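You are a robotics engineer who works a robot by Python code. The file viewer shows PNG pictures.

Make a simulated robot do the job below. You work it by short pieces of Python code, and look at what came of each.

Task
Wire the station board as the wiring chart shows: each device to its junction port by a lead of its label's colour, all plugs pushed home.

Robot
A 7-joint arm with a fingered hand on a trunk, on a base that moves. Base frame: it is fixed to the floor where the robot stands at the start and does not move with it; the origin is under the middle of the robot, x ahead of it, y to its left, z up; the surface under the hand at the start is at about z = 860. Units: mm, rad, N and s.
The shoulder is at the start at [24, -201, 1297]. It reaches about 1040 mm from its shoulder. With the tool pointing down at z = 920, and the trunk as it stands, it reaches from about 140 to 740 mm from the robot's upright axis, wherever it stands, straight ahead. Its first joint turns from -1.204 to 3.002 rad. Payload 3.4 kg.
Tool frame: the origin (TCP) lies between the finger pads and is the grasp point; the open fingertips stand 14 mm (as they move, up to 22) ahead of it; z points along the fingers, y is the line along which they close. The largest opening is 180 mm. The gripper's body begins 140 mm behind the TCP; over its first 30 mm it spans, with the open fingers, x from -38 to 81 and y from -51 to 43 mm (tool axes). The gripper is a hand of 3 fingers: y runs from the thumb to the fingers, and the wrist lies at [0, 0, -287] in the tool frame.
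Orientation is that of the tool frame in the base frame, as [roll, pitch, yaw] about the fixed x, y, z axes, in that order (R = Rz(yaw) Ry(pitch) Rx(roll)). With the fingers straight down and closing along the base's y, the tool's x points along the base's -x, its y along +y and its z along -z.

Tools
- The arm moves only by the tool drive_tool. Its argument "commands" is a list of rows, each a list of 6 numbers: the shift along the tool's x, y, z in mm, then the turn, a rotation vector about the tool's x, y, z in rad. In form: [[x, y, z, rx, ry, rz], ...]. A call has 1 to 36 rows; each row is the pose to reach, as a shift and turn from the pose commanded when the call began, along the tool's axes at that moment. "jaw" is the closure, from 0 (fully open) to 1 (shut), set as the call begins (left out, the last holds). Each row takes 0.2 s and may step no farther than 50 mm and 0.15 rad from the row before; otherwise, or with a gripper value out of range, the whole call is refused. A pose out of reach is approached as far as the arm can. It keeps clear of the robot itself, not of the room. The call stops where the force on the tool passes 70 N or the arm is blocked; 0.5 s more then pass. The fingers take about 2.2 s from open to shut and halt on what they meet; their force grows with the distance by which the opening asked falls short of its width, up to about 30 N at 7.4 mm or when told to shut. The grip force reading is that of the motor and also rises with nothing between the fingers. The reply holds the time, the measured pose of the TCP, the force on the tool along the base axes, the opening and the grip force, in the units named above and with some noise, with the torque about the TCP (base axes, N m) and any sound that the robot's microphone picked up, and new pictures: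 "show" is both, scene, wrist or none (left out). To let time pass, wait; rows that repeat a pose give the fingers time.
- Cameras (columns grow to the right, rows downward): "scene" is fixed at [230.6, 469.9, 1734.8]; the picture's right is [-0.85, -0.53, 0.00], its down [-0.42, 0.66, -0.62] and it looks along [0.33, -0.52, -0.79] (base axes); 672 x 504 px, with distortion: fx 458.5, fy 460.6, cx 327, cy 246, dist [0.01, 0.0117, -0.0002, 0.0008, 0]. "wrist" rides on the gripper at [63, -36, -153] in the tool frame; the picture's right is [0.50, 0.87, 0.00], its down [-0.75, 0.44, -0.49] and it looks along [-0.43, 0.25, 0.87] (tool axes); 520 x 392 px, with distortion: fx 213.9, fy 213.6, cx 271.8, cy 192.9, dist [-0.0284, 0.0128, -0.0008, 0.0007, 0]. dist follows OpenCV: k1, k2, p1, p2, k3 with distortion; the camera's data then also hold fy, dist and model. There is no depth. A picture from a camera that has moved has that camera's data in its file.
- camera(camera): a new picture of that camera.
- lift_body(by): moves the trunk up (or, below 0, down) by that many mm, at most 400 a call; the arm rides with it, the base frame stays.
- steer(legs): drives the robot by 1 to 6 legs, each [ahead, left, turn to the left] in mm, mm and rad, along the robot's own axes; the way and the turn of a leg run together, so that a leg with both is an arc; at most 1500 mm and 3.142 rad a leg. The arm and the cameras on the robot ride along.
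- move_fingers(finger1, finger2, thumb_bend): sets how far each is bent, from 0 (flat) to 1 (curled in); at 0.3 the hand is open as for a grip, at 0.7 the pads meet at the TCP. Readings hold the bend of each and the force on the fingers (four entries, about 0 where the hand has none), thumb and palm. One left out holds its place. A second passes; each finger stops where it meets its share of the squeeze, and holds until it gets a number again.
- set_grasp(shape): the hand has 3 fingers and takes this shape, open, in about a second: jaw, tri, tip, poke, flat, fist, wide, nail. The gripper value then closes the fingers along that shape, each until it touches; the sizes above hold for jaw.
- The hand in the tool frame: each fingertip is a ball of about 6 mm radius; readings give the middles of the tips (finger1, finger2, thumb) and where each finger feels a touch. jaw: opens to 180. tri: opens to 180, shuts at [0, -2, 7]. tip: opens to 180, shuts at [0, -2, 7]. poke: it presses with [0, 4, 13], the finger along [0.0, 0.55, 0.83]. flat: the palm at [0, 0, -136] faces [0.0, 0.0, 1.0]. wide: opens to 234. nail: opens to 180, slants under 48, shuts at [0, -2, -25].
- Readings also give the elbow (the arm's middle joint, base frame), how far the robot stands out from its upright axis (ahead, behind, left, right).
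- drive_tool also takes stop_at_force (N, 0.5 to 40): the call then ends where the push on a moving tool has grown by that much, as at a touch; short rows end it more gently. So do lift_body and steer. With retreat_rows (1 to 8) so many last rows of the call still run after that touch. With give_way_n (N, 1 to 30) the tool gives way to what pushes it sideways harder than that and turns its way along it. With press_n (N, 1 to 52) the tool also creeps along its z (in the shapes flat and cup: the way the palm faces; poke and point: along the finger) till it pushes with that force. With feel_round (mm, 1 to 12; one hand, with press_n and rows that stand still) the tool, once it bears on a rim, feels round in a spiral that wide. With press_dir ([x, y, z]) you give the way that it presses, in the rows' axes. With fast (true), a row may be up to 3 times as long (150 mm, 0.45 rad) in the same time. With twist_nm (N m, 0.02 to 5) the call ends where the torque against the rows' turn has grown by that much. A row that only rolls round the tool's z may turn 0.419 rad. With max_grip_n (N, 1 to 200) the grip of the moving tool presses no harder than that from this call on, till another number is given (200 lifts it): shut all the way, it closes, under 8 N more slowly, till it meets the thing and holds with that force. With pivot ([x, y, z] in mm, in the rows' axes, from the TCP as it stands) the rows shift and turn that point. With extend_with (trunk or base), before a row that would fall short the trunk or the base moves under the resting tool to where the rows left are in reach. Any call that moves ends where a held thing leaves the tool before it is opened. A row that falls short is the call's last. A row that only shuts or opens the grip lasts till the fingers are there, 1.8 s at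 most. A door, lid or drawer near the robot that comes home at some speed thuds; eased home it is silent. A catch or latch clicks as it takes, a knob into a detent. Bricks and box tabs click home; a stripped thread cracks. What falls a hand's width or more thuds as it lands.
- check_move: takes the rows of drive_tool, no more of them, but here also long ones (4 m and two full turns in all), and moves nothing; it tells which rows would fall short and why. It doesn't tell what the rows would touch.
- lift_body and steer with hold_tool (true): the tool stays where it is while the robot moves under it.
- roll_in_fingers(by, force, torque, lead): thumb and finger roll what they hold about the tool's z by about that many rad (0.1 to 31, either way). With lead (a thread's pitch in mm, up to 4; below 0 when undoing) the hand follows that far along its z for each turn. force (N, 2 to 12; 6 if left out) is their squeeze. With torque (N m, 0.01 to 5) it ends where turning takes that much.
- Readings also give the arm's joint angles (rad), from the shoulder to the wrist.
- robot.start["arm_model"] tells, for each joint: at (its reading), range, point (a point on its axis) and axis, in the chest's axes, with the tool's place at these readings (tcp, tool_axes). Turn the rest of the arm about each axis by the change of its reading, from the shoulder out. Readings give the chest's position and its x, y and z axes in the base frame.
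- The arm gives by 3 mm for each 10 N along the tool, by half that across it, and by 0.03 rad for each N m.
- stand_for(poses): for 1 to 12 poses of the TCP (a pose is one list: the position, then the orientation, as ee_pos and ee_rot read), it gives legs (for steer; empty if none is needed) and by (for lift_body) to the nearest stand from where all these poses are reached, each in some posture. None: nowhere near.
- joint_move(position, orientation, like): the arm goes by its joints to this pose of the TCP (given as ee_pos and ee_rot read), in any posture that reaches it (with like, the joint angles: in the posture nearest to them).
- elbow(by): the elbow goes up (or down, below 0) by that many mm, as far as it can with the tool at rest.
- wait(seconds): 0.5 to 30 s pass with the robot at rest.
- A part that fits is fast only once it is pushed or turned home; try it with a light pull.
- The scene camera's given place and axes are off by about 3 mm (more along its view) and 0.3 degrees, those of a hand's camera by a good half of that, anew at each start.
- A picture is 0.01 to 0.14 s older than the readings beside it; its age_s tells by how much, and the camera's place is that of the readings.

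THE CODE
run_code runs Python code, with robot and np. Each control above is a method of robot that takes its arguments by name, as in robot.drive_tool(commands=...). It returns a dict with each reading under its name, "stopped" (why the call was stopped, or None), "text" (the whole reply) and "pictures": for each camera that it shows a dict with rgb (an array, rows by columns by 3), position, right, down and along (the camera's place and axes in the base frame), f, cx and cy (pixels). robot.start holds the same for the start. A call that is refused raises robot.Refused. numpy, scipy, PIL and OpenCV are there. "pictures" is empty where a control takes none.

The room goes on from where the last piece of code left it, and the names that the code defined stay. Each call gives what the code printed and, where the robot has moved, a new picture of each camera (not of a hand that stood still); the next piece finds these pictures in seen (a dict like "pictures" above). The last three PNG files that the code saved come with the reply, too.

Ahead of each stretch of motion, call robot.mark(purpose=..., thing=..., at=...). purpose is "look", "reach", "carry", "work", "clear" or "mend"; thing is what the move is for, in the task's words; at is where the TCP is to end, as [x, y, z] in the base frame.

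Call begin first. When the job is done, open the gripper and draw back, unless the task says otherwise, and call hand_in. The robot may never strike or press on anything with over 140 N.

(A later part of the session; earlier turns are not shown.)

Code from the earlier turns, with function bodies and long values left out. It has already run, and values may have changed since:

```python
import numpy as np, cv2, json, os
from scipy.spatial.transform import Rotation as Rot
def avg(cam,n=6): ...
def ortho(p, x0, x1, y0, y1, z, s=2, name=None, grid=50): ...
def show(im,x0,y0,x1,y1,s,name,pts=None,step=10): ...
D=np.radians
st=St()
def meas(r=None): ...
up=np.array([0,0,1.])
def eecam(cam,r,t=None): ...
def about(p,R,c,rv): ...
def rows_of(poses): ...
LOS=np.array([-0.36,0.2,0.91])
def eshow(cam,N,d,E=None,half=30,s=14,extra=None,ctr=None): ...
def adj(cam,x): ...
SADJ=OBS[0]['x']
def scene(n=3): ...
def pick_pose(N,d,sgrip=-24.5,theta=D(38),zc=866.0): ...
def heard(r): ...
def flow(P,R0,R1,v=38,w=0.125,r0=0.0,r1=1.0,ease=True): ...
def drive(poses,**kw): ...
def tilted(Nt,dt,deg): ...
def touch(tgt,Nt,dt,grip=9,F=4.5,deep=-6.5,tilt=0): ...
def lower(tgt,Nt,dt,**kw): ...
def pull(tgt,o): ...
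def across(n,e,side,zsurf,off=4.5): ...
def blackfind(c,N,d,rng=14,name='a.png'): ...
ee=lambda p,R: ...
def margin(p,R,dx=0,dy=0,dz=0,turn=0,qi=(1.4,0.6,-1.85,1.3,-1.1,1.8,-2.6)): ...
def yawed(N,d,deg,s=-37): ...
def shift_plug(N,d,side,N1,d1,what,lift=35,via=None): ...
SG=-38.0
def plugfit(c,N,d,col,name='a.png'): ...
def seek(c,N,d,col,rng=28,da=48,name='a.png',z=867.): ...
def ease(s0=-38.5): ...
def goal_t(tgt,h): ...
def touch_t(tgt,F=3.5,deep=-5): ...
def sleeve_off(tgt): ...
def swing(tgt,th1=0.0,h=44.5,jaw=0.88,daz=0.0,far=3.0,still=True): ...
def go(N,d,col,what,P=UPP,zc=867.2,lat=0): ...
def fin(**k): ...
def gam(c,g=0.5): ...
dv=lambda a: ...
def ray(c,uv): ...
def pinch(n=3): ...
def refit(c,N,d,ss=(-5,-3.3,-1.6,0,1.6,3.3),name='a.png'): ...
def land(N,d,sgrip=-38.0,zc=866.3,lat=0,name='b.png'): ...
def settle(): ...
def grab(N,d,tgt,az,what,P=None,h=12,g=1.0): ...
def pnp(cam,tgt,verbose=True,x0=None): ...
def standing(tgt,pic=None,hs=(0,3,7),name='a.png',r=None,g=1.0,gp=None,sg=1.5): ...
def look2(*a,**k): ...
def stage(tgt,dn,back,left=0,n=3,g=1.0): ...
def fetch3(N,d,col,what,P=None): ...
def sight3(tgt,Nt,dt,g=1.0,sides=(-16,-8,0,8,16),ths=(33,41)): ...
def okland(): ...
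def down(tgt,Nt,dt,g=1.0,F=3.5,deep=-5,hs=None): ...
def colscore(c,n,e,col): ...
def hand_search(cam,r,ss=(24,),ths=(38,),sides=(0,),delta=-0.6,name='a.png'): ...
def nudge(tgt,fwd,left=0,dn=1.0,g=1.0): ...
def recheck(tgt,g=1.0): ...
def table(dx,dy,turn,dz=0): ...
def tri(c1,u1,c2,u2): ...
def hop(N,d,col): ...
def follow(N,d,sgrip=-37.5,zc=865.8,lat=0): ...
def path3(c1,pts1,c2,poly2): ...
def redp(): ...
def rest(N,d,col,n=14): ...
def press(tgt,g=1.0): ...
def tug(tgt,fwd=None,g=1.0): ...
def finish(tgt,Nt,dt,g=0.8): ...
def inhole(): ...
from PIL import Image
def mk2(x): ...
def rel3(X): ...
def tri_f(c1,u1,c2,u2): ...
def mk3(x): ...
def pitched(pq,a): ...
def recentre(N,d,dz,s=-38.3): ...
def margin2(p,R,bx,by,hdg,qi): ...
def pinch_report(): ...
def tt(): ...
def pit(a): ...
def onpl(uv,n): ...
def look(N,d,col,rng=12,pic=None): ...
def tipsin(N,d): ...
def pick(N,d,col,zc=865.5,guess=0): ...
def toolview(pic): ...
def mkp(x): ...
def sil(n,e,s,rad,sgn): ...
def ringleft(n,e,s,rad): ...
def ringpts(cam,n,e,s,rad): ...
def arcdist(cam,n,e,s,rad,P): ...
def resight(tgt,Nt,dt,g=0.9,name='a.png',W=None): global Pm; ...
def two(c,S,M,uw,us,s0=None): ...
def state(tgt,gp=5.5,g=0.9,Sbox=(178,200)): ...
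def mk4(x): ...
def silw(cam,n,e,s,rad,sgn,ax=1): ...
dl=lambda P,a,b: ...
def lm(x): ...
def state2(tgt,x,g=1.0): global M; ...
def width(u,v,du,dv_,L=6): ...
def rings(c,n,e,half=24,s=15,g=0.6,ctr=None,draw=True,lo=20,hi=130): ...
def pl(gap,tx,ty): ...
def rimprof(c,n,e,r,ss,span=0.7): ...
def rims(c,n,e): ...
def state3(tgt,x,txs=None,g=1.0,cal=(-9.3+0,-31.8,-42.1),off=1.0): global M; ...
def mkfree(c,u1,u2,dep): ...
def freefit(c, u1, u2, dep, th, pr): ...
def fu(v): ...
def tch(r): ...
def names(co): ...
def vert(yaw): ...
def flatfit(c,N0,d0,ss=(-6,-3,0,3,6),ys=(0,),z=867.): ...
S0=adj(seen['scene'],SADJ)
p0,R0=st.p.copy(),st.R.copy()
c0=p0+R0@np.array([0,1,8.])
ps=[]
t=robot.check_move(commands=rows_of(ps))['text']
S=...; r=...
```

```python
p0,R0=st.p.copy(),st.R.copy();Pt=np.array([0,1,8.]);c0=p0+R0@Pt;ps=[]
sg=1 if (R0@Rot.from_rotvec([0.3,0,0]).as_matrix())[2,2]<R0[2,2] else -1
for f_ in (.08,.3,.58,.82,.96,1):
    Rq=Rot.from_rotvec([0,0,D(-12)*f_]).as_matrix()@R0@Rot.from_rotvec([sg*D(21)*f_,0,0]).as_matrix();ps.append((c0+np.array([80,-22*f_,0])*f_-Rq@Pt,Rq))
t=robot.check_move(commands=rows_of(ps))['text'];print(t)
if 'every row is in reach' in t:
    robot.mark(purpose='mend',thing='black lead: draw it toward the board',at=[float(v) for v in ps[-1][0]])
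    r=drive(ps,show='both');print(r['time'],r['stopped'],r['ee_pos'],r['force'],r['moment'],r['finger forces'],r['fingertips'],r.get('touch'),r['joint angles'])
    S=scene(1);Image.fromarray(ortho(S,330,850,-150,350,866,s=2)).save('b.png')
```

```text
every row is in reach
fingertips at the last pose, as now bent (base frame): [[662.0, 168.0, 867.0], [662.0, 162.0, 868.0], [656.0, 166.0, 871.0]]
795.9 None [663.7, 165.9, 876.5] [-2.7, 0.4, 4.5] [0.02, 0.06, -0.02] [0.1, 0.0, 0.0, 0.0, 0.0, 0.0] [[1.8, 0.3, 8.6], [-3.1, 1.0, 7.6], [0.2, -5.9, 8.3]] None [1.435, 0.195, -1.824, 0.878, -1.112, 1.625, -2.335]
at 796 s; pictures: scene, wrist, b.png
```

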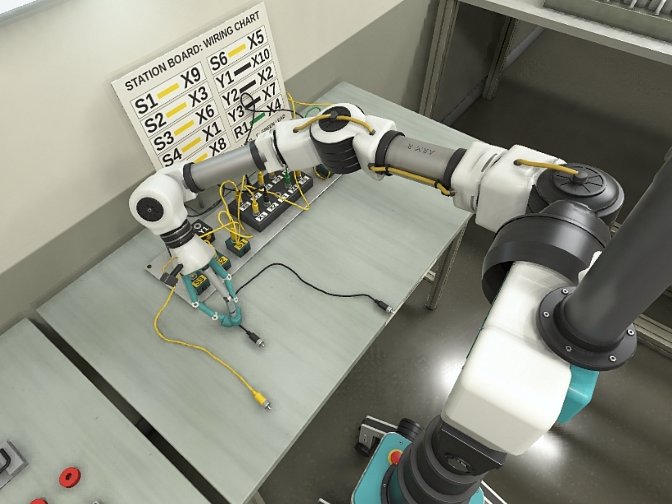

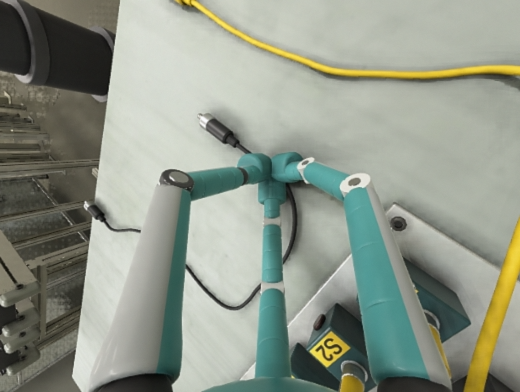

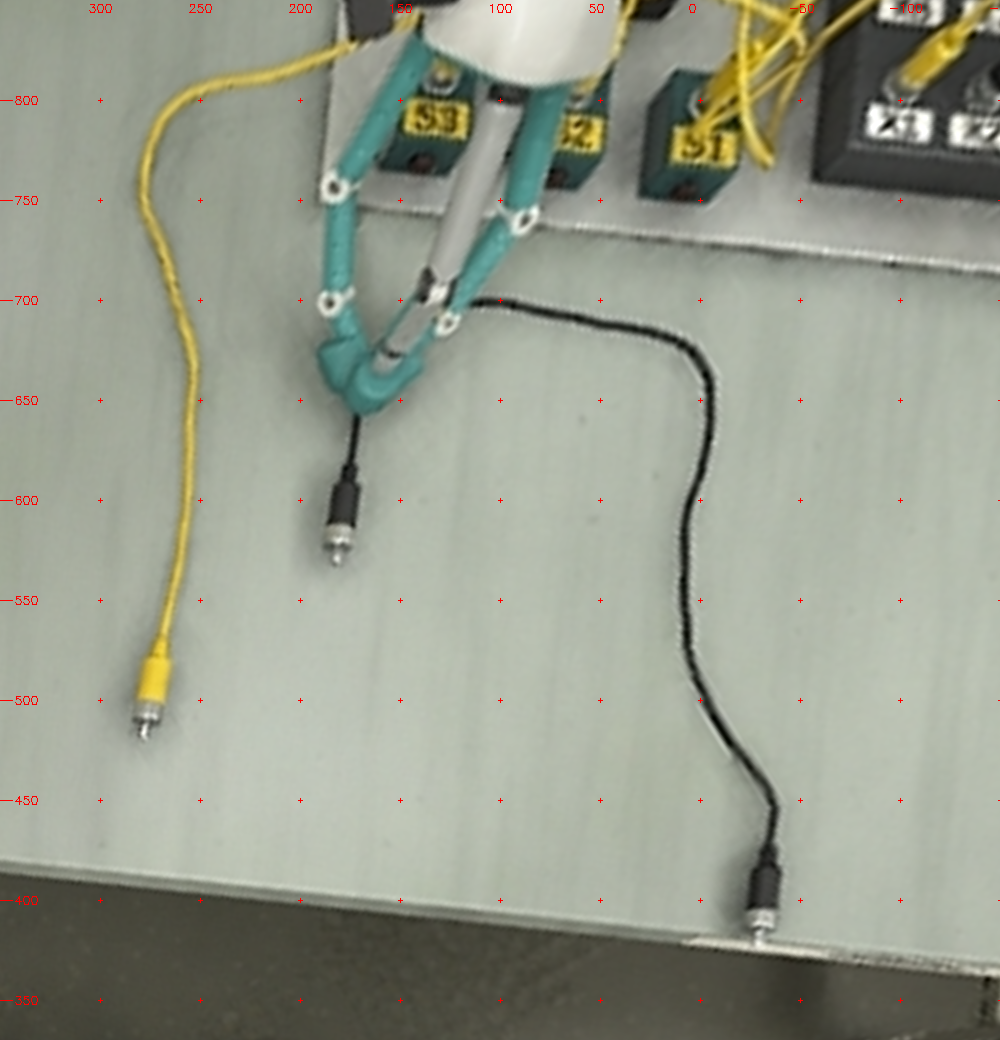

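```python
def look(N,d,col,rng=12,pic=None):
    c=eecam(pic if pic is not None else robot.camera(camera='wrist')['pictures']['wrist'],st.r);st.cam=c
    n,e=seek(c,N,d,col,rng=rng,da=5,name=None)
    if col=='y':n,e=refit(c,n,e,ss=(-5,-2.5,0,2),name=None)
    else:n,e=flatfit(c,n,e,ss=(-5,-2,0.5))
    return n,e
N,d=seek(scene(1),np.array([385,-31,867.]),dv(-7),'k',rng=6,da=10,name=None)
st.p,st.R=meas();pp,Rp=pick_pose(N,d,sgrip=SG,zc=867.2);pre=pp-Rp@LOS*26+up*4
ps=flow([st.p,st.p+[0,0,60],pre+[60,30,50],pre],st.R,Rp,v=46,w=0.14,r0=0.1,r1=0.95)
t=robot.check_move(commands=rows_of(ps+[(pp,Rp)]))['text'];print(t,len(ps))
if 'every row is in reach' in t:
    robot.mark(purpose='reach',thing='black plug for Y1',at=[float(v) for v in pp])
    r=drive(ps,jaw=0.9,max_grip_n=9);print('hover',r['time'],r['stopped'],r['ee_pos'],r['fingertips'])
    if r['stopped']: r=drive(flow([st.p,pre+[60,30,50],pre],st.R,Rp,v=46,w=0.14));print('hover',r['time'],r['stopped'],r['ee_pos'])
    fin(finger1=0.662,finger2=0.662,thumb_bend=0.632)
    N,d=look(N,d,'k',rng=10);c=st.cam;Nh,dh=N,d;Eh=st.E
    st.p,st.R=meas();pp,Rp=pick_pose(N,d,sgrip=-38.0,zc=865.3)
    ps=[(pp+up*14+(st.p-pp)*[.25,.25,0]+d*1.5,Rp),(pp+up*6+d*1.5,Rp),(pp+up*1.8+d*1.2,Rp),(pp+d*0.5,Rp)]
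    if N[0]>372 and len(Eh[0])>50:
        r=drive(ps,show='wrist',max_grip_n=10);print('landed',r['time'],r['ee_pos'])
        c2=eecam(r['pictures']['wrist'],r);N,d=flatfit(c2,N,d,ss=(-2,2,6));T=tipsin(N,d)
        Image.fromarray(np.hstack([eshow(c,Nh,dh,Eh,half=36,s=10),eshow(c2,N,d,st.E,half=36,s=10)])).save('a.png')
        if abs(T[1])<3.2 and -41<T[0]<-34.5 and np.mean(r['finger forces'][:2])>1.0:
            for fv in (0.694,0.703):
                r=fin(finger1=fv,finger2=fv)
                if min(r['finger forces'][:2])>3.6 and r['mean force'][2]<1.0:break
    else: Image.fromarray(eshow(c,Nh,dh,Eh,half=36,s=10)).save('a.png')
```

```text
plug [385.1 -29.5 867. ] yaw -5.8 match 35 rms 0.35 n=145 moved [0.1 1.5]
every row is in reach
fingertips at the last pose, as now bent (base frame): [[419.0, -32.0, 869.0], [420.0, -37.0, 869.0], [416.0, -33.0, 875.0]] 10
hover 801.6 None [440.5, -25.0, 898.8] [[12.8, 8.0, 6.2], [-12.9, 7.8, 7.3], [-0.1, -15.4, 7.4]]
   802.6 [0.66, 0.66, 0.63] [0.1, 0.0] [[12.8, 8.0, 6.2], [-12.9, 7.8, 7.3]] None z [888.6 888. ] Fz -0.04
plug [384.2 -26.1 867. ] yaw -10.9 match 22 rms 0.41 n=87 moved [-0.9  3.4]
    [(29, [384.3, -26.1]), (28, [384.3, -26.1]), (15, [388.7, -27.9])] yaw -10.9
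landed 804.9 [422.8, -33.1, 875.8]
    [(12, [379.4, -26.6]), (12, [380.8, -26.6]), (11, [387.8, -25.4])] yaw -7.0
   tips [[-42.8, 11.5, 0.1], [-41.6, -14.6, 0.3]] F 7.6 [3.9, 3.2]
at 805 s; pictures: scene, wrist, a.png
```

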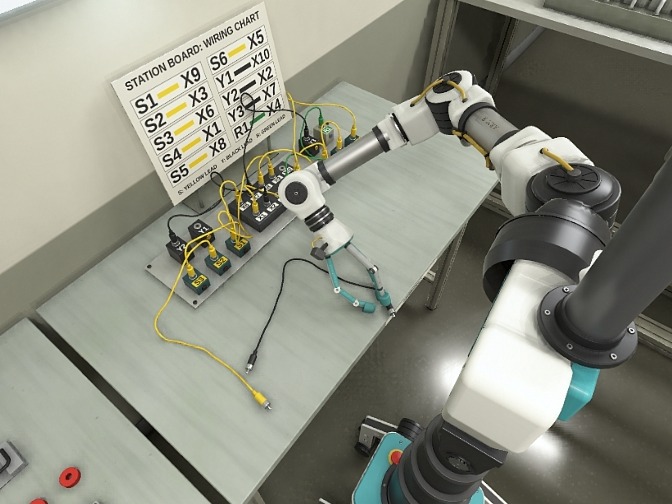

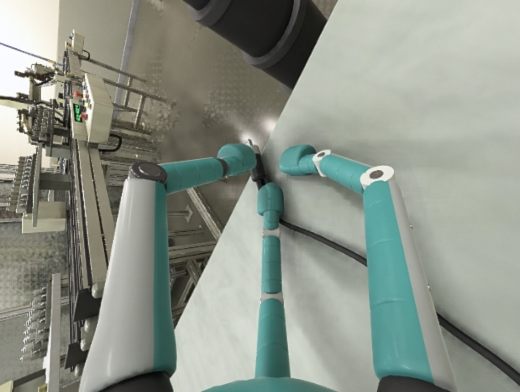

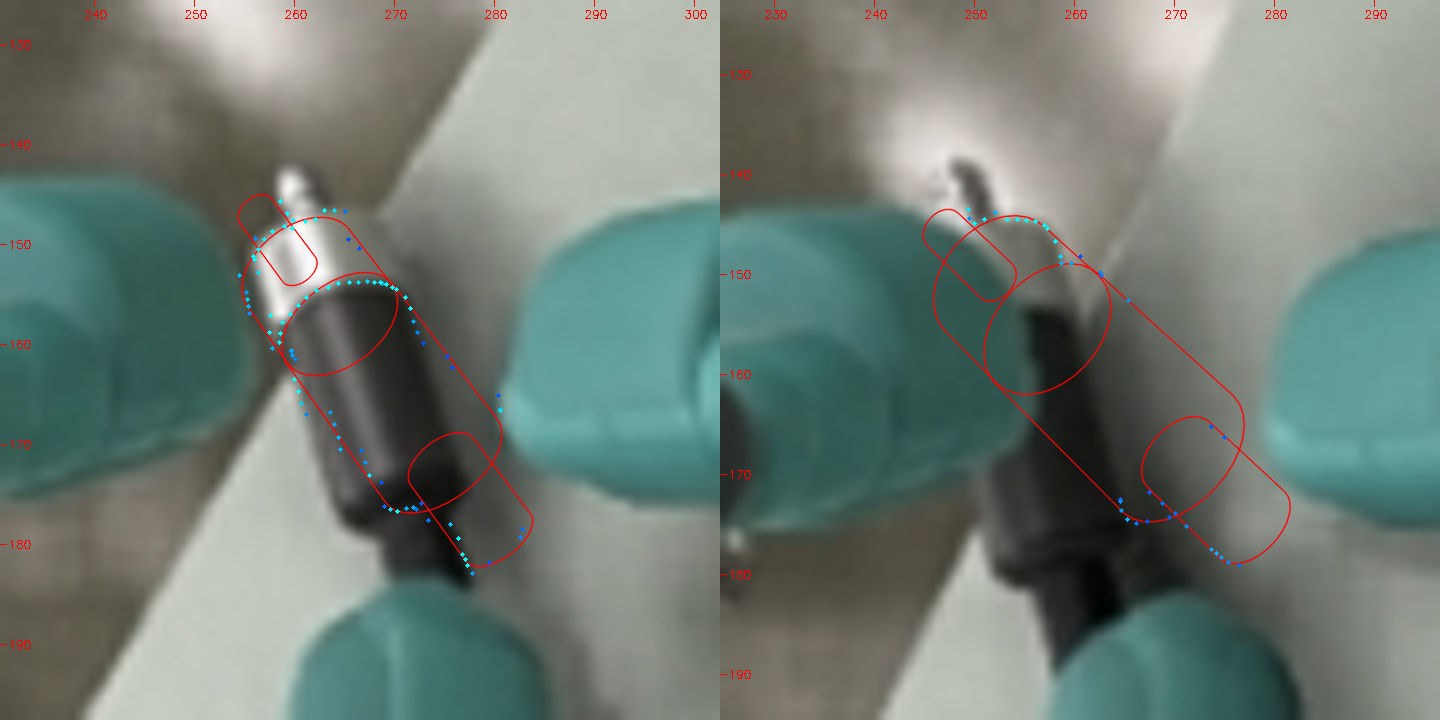

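```python
W=avg('wrist',1);S=scene(1);c=eecam(W,st.r)
Image.fromarray(np.hstack([ortho(S,340,500,-130,30,867,s=4),ortho(c,340,500,-130,30,867,s=4)])).save('b.png')
Image.fromarray(show(np.uint8(gam(W,0.7)['rgb']),210,120,330,240,8,None)).save('a.png')
Image.fromarray(ortho(S,330,850,-150,350,866,s=2)).save('c.png')
print(st.r['touch'],st.r['fingertips'])
```

```text
[[10.3, 9.6, 14.1], [-12.4, 10.0, 13.3], None] [[12.5, 5.7, 6.9], [-13.6, 5.9, 6.3], [-0.2, -22.5, 7.4]]
at 805 s; pictures: b.png, a.png, c.png
```

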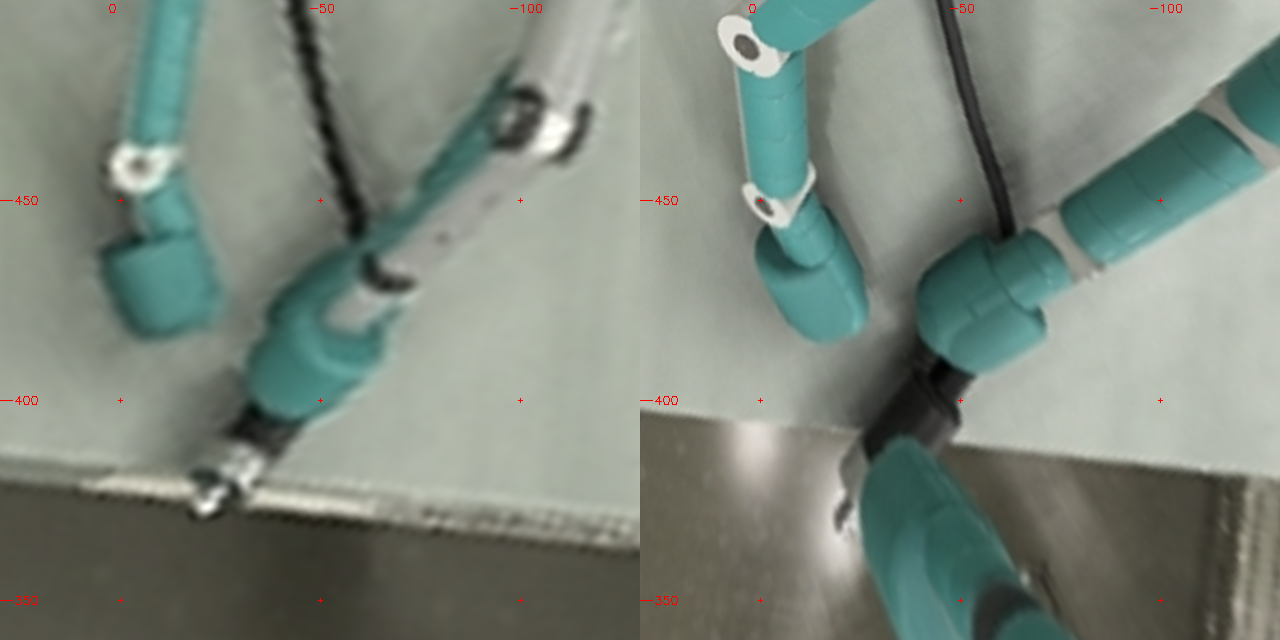

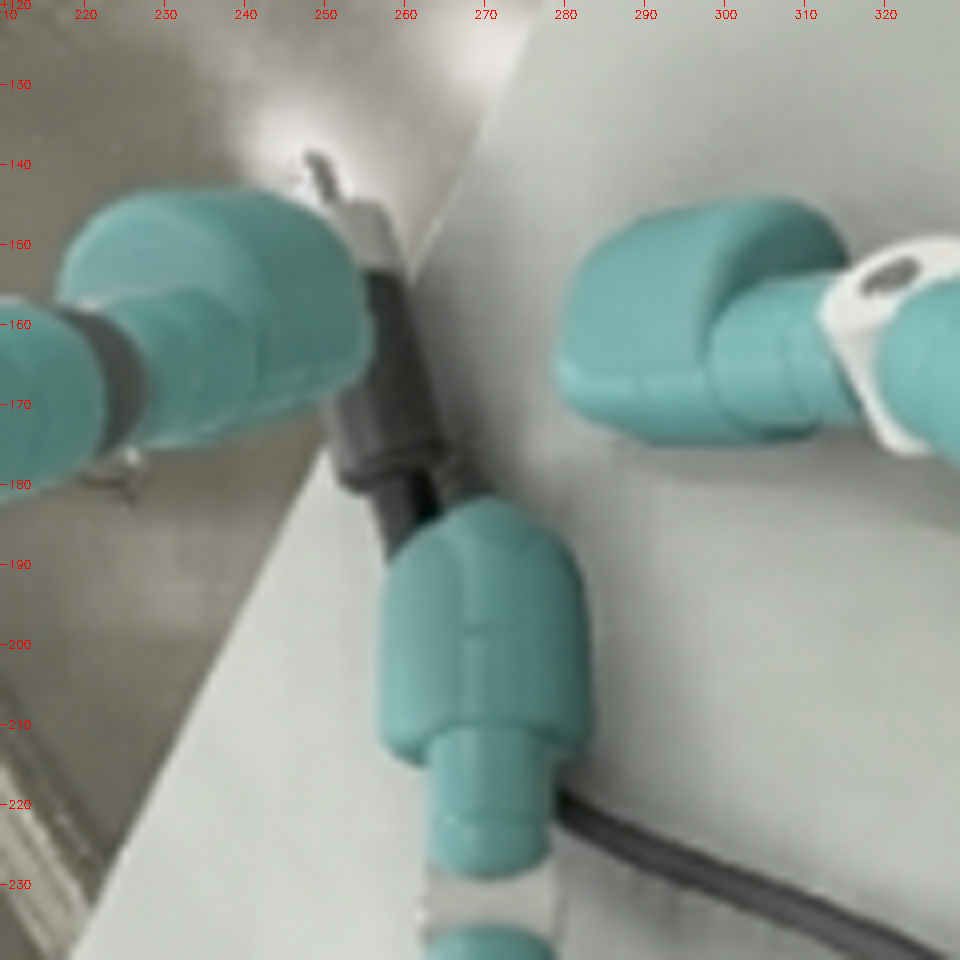

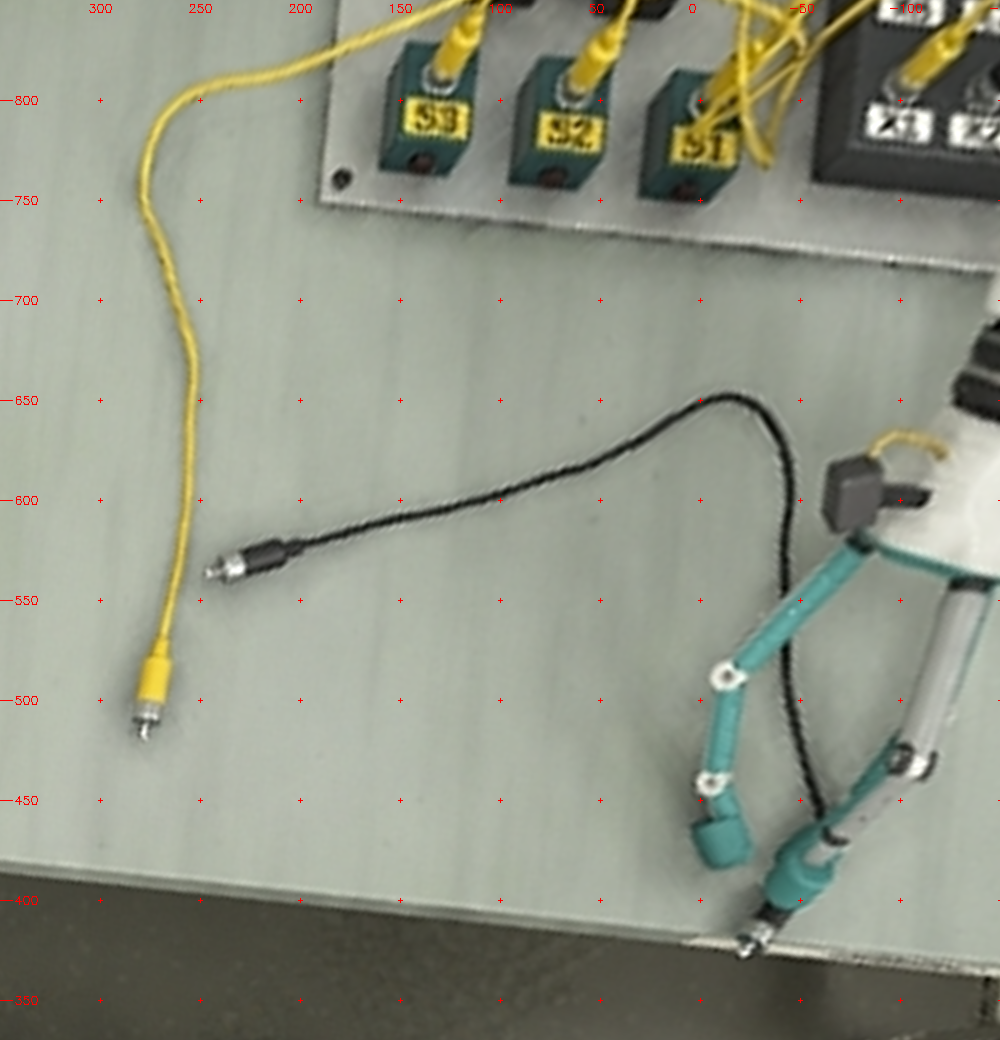

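```python
W=avg('wrist',4);c=eecam(W,st.r);S=scene(4)
N,d=flatfit(gam(c,0.8),np.array([379,-25,867.]),dv(-39),ss=(-3,0,3),ys=(-4,3));tipsin(N,d)
Image.fromarray(np.hstack([eshow(gam(c,0.7),N,d,st.E,half=36,s=10),eshow(S,N,d,None,half=15,s=24)])).save('a.png')
print(margin(*pick_pose(N,d,sgrip=-38.6,zc=865.5)),margin(*pick_pose(np.array([565,235,867.]),dv(-77),sgrip=-38.6,zc=865.5)))
```

```text
[(39, [376.7, -25.6]), (39, [376.7, -25.6]), (39, [376.6, -25.6]), (38, [376.6, -25.6]), (19, [378.3, -26.6]), (14, [381.4, -29.0])] yaw -36.9
   tips [[-34.2, 32.1, 0.1], [-46.1, 8.9, 0.3]] F 7.6 [3.9, 3.2]
(0.6, 6, 0.0, array([ 1.28,  1.17, -1.9 ,  1.74, -0.95,  1.4 , -2.18]), array([ 345., -392., 1212.])) (0.75, 3, 0.0, array([ 1.22,  0.82, -1.81,  1.71, -0.86,  0.7 , -1.51]), array([ 442., -311., 1167.]))
at 805 s; pictures: a.png
```

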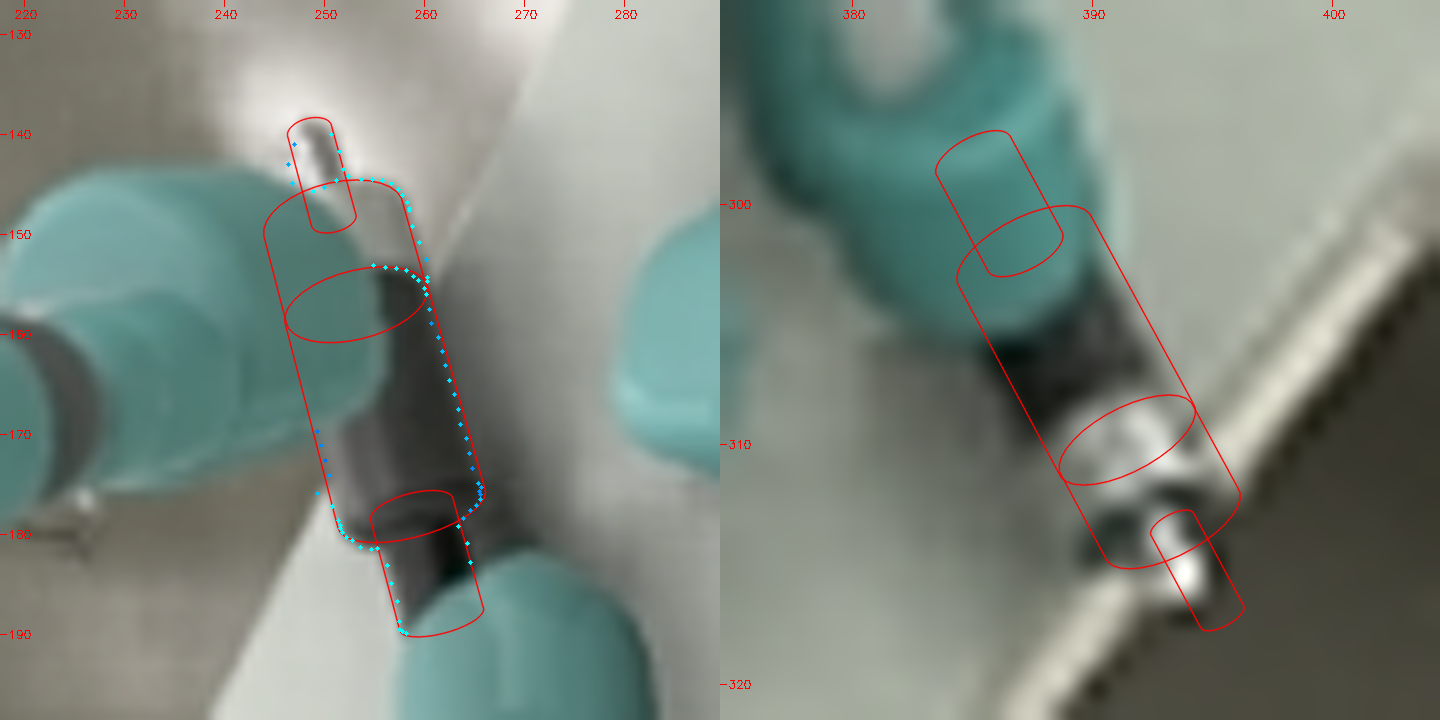

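```python
st.p,st.R=meas();p0,R0=st.p.copy(),st.R.copy();lf=np.cross(up,-d)
pp,Rp=pick_pose(N-lf*1.2,dv(-38),sgrip=-37.8,zc=866.3);rv=Rot.from_matrix(R0.T@Rp).as_rotvec();Gp=np.array([0,7,7.5]);c0=p0+R0@Gp;c1=pp+Rp@Gp;print(c0,c1)
ps=[]
for a,b,h in ((.05,.2,9),(.45,.5,15),(.9,.8,15),(1,1,9),(1,1,2.5),(1,1,0)):
    Rk=R0@Rot.from_rotvec(rv*b).as_matrix();ck=c0+(c1-c0)*a;ck[2]=c1[2]+h;ps.append((ck-Rk@Gp,Rk))
t=robot.check_move(commands=rows_of(ps))['text'];print(t)
if 'every row is in reach' in t:
    robot.mark(purpose='reach',thing='black plug for Y1',at=[float(v) for v in pp])
    r=drive(ps,show='wrist');p,R=meas();zt=(np.array(r['fingertips'][:2])@R.T+p)[:,2];print(r['time'],r['stopped'],r['ee_pos'],r['force'],r['finger forces'][:2],r['fingertips'],r.get('touch'),zt.round(1))
    c2=eecam(r['pictures']['wrist'],r);tipsin(N,d)
    if zt.max()<869.3 and min(r['finger forces'][:2])>0.6:
        r=fin(finger1=0.696,finger2=0.696)
    W=avg('wrist',1)
    Image.fromarray(np.hstack([eshow(gam(c2,0.7),N,d,None,half=36,s=10,ctr=np.array([268,168])),show(np.uint8(gam(W,0.7)['rgb']),232,132,304,204,10,None)])).save('a.png')
```

```text
[421.23 -32.78 865.67] [405.74 -49.87 866.3 ]
every row is in reach
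fingertips at the last pose, as now bent (base frame): [[414.0, -42.0, 866.0], [399.0, -62.0, 866.0], [393.0, -41.0, 888.0]]
806.1 stopped in row 4: the held thing left the tool; the commanded pose is now the measured one [417.0, -41.0, 888.8] [1.2, -0.3, -0.4] [0.0, 0.0] [[13.8, 7.0, 7.2], [-12.9, 6.6, 7.8], [-0.2, -22.5, 7.4]] None [878.8 878.9]
   tips [[-37.1, 25.0, 11.8], [-42.3, -1.2, 11.9]] F -0.4 [0.0, 0.0]
at 806 s; pictures: scene, wrist, a.png
```

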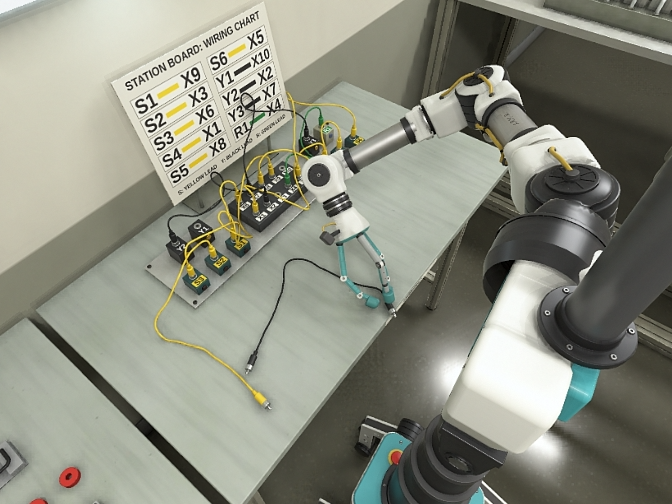

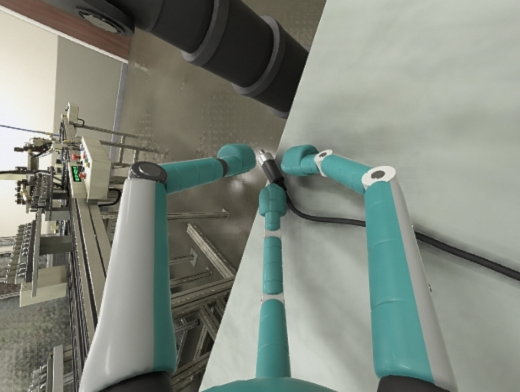

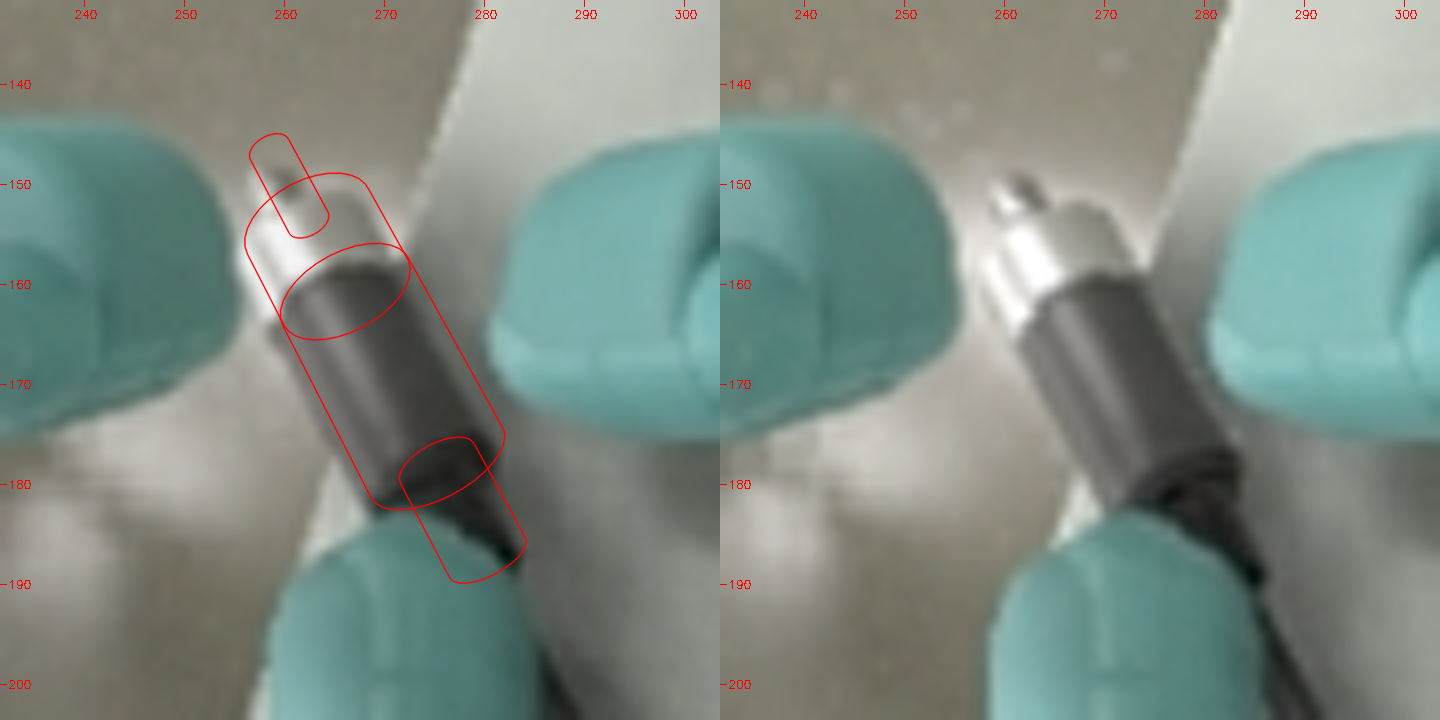

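```python
c=eecam(avg('wrist',1),st.r);N,d=flatfit(gam(c,0.8),np.array([379,-27,867.]),dv(-37),ss=(0,3));Eh=st.E;Nh,dh=N,d
st.p,st.R=meas();p0,R0=st.p.copy(),st.R.copy()
pp,Rp=pick_pose(N,d,sgrip=-38.0,zc=866.3);rv=Rot.from_matrix(R0.T@Rp).as_rotvec();c0=p0+R0@Gp;c1=pp+Rp@Gp;print(c0,c1);ps=[]
for a,b,h in ((.6,.6,14),(1,1,11),(1,1,5),(1,1,1.5),(1,1,0)):
    Rk=R0@Rot.from_rotvec(rv*b).as_matrix();ck=c0+(c1-c0)*a;ck[2]=c1[2]+h;ps.append((ck-Rk@Gp,Rk))
r=drive(ps,show='wrist');p,R=meas();zt=(np.array(r['fingertips'][:2])@R.T+p)[:,2];print(r['time'],r['stopped'],r['ee_pos'],r['force'],r['finger forces'][:2],r['fingertips'],r.get('touch'),zt.round(1))
c2=eecam(r['pictures']['wrist'],r);tipsin(N,d)
if zt.max()<869.3 and min(r['finger forces'][:2])>0.6:
    r=fin(finger1=0.696,finger2=0.696)
W=avg('wrist',1)
Image.fromarray(np.hstack([eshow(gam(c,0.7),N,d,Eh,half=36,s=7,ctr=np.array([268,168])),eshow(gam(c2,0.7),N,d,None,half=36,s=7,ctr=np.array([268,168])),show(np.uint8(gam(W,0.7)['rgb']),232,132,304,204,7,None)])).save('a.png')
```

```text
[(60, [380.1, -27.7]), (39, [377.1, -25.5])] yaw -37.3
[415.51 -40.39 878.67] [410.28 -50.74 866.3 ]
807.9 None [410.6, -53.5, 877.4] [-0.1, 0.1, 2.5] [1.0, 1.1] [[13.1, 7.0, 7.5], [-12.9, 6.6, 7.8], [-0.2, -22.5, 7.4]] [[11.0, 9.1, 14.7], [-11.1, 9.6, 13.6], None] [867.3 867.4]
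   tips [[-38.3, 11.1, 0.3], [-37.9, -14.9, 0.4]] F 2.5 [1.0, 1.1]
   809.3 [0.68, 0.68, 0.63] [3.0, 2.4] [[8.8, 6.9, 6.5], [-8.5, 4.7, 7.8]] [[3.3, 6.9, 9.0], [-3.5, 5.9, 7.8], None] z [867.7 868.6] Fz 1.05
at 809 s; pictures: scene, wrist, a.png
```

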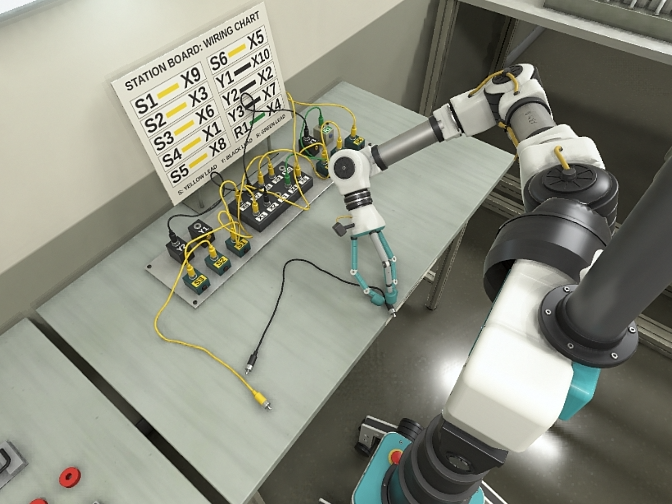

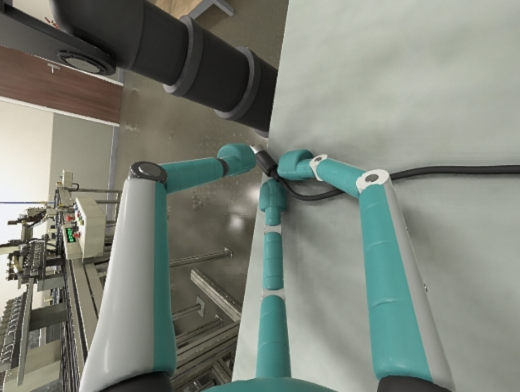

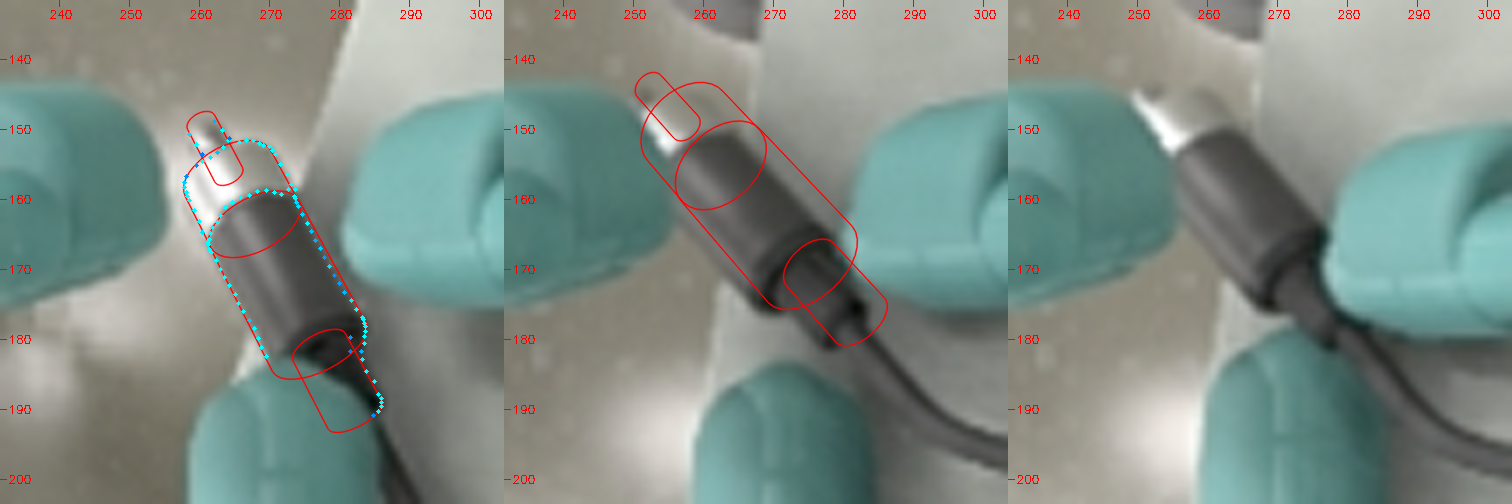

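```python
r=fin(finger1=0.703,finger2=0.703)
p,R=meas();T=np.array(r['fingertips'][:2]);hw=np.linalg.norm(T[0]-T[1])/2;zt=(T@R.T+p)[:,2];ok=min(r['finger forces'][:2])>3.2 and 7.4<hw<9.6 and zt.mean()<868.9;print(hw,ok)
if ok:
    st.T[:2,2]=0.8
    Nt,dt=grab(N,d,'Y1',D(-14),'black plug into Y1',P=dict(via=[[440,-45,935],[600,-12,1012],[785,32,1054]],last=(-8,2,44),fr=((0,.03,.72,1),(0,0,1,1)),v=38),g=0.9)
```

```text
810.7 [0.68, 0.68, 0.63] [4.4, 4.3] [[7.2, 5.8, 7.9], [-7.6, 5.3, 7.6]] [[3.8, 6.5, 7.6], [-3.6, 5.1, 8.3], None] z [867.8 868.3] Fz 0.3
7.405741016265692 True
half width 7.4 centre -0.2 tips z [867.8 868.3] landing z 867.8
expected side 0
carried 816.2 None [859.0, 30.3, 974.3] ff [4.4, 4.4, 0.0, 0.1, 0.0, 0.0] [[7.2, 5.8, 7.9], [-7.6, 5.3, 7.6], [-0.2, -22.5, 7.4]] [[3.7, 5.9, 7.9], [-4.6, 4.7, 8.3], None] q [1.58, 0.757, -1.649, 1.639, -2.051, 0.969, -2.353]
score 43 (colour 16) N [ -5.17 -10.71  44.27] theta 23.4 side -7.4 tip [ -6.46 -14.65  53.37] off x 0.2 n -0.4 s -40.3 rms 0.27 n=50
score 42 (colour 18) N [ -3.34 -11.61  38.76] theta 28.8 side -5.3 tip [ -4.26 -16.4   47.48] off x 0.2 n -0.1 s -35.6 rms 0.24 n=46
score 38 (colour 16) N [ -0.75 -18.9   38.51] theta 39.2 side -0.8 tip [ -0.88 -25.21  46.26] off x -0.0 n 0.5 s -39.3 rms 0.30 n=54
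pnp [-0.31  0.84 -0.54  1.53  0.58  3.39] {'X3': 0.08, 'X10': 0.08, 'Y1': 0.0} TCP shift [-0.26  1.45 -0.67]
tip - socket [12.2 -3.8 10.3] pin dir [ 0.28 -0.06 -0.96] 2.8 s
at 817 s; pictures: scene, wrist, a.png
```

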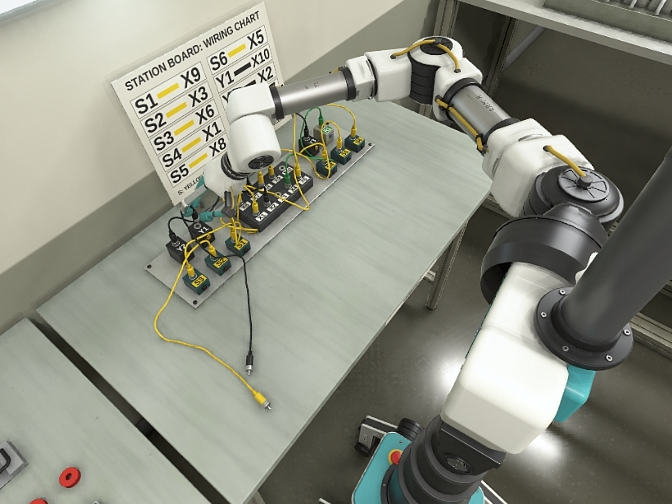

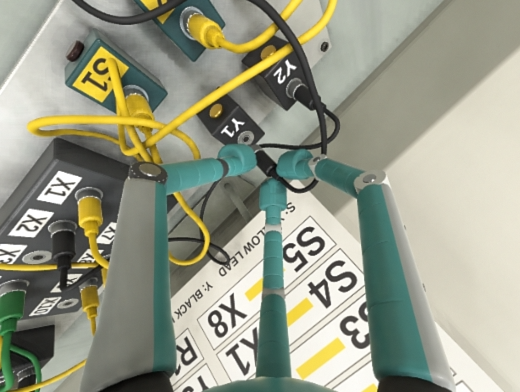

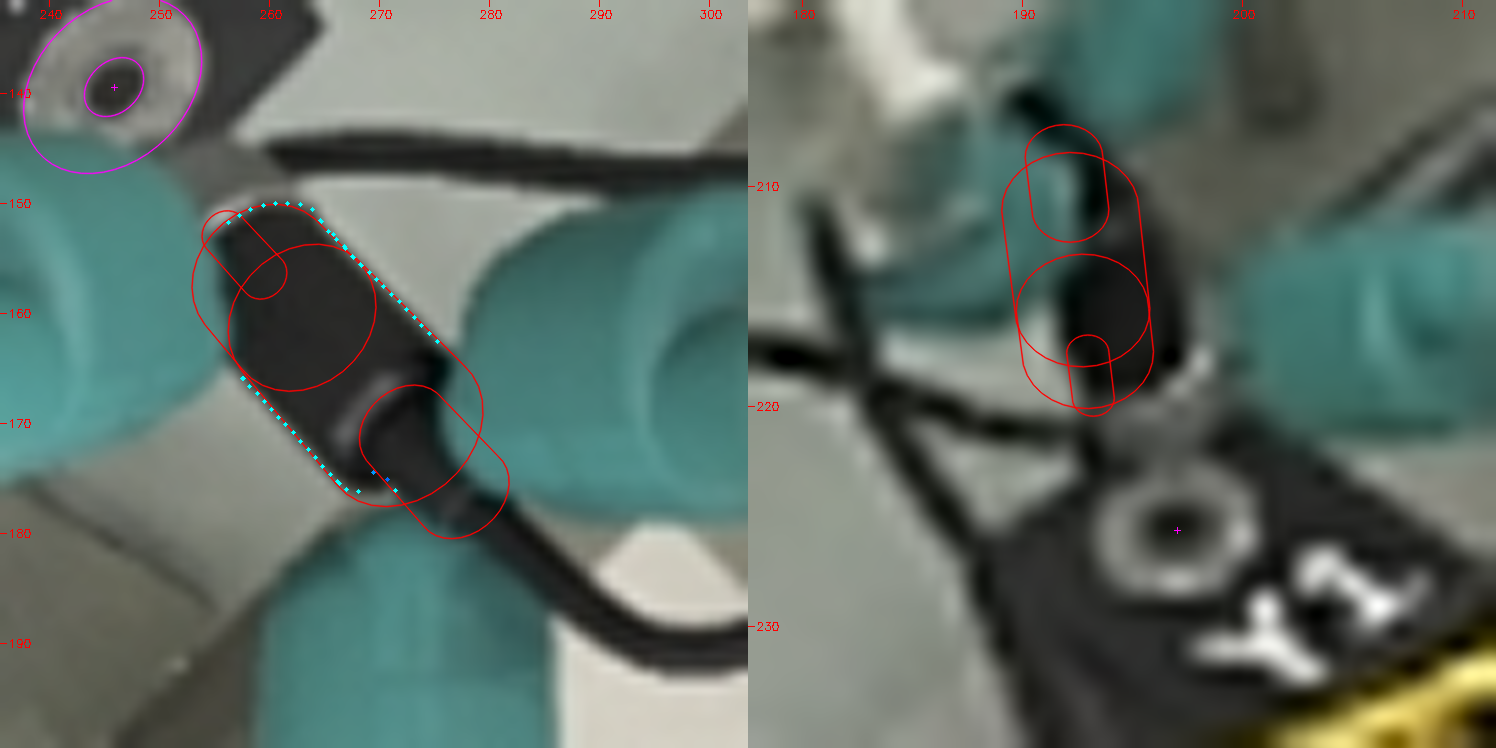

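```python
W=avg('wrist',4);S=scene(4);st.r=dict(st.r);st.r['pictures']={'wrist':W,'scene':S}
Pm=np.mean(st.r['fingertips'][:2],0);Nt,dt=mkp([39.2,-0.8,39.3,0,0.5])
Nt,dt=resight('Y1',Nt,dt,g=0.8,W=W,name='c.png');print(rims(toolview(W),Nt,dt))
Image.fromarray(show(np.uint8(gam(W,0.65)['rgb']),170,70,370,270,7,None)).save('a.png')
Image.fromarray(show(np.uint8(gam(S,0.7)['rgb']),155,180,255,280,12,None)).save('b.png')
```

```text
pnp [ 0.18  0.52 -0.14  1.64 -0.61  3.9 ] {'X3': 0.04, 'X10': 0.05, 'Y1': 0.01} TCP shift [ 0.36  1.2  -0.11]
score 31 [39.8 -0.7 39.3 -0.1  0.4] tip [-1.5 -1.9  9.8] sleeve [-0.4 -1.  55.8]
[ -9.2 -31.5 -41.5]
at 817 s; pictures: c.png, a.png, b.png
```

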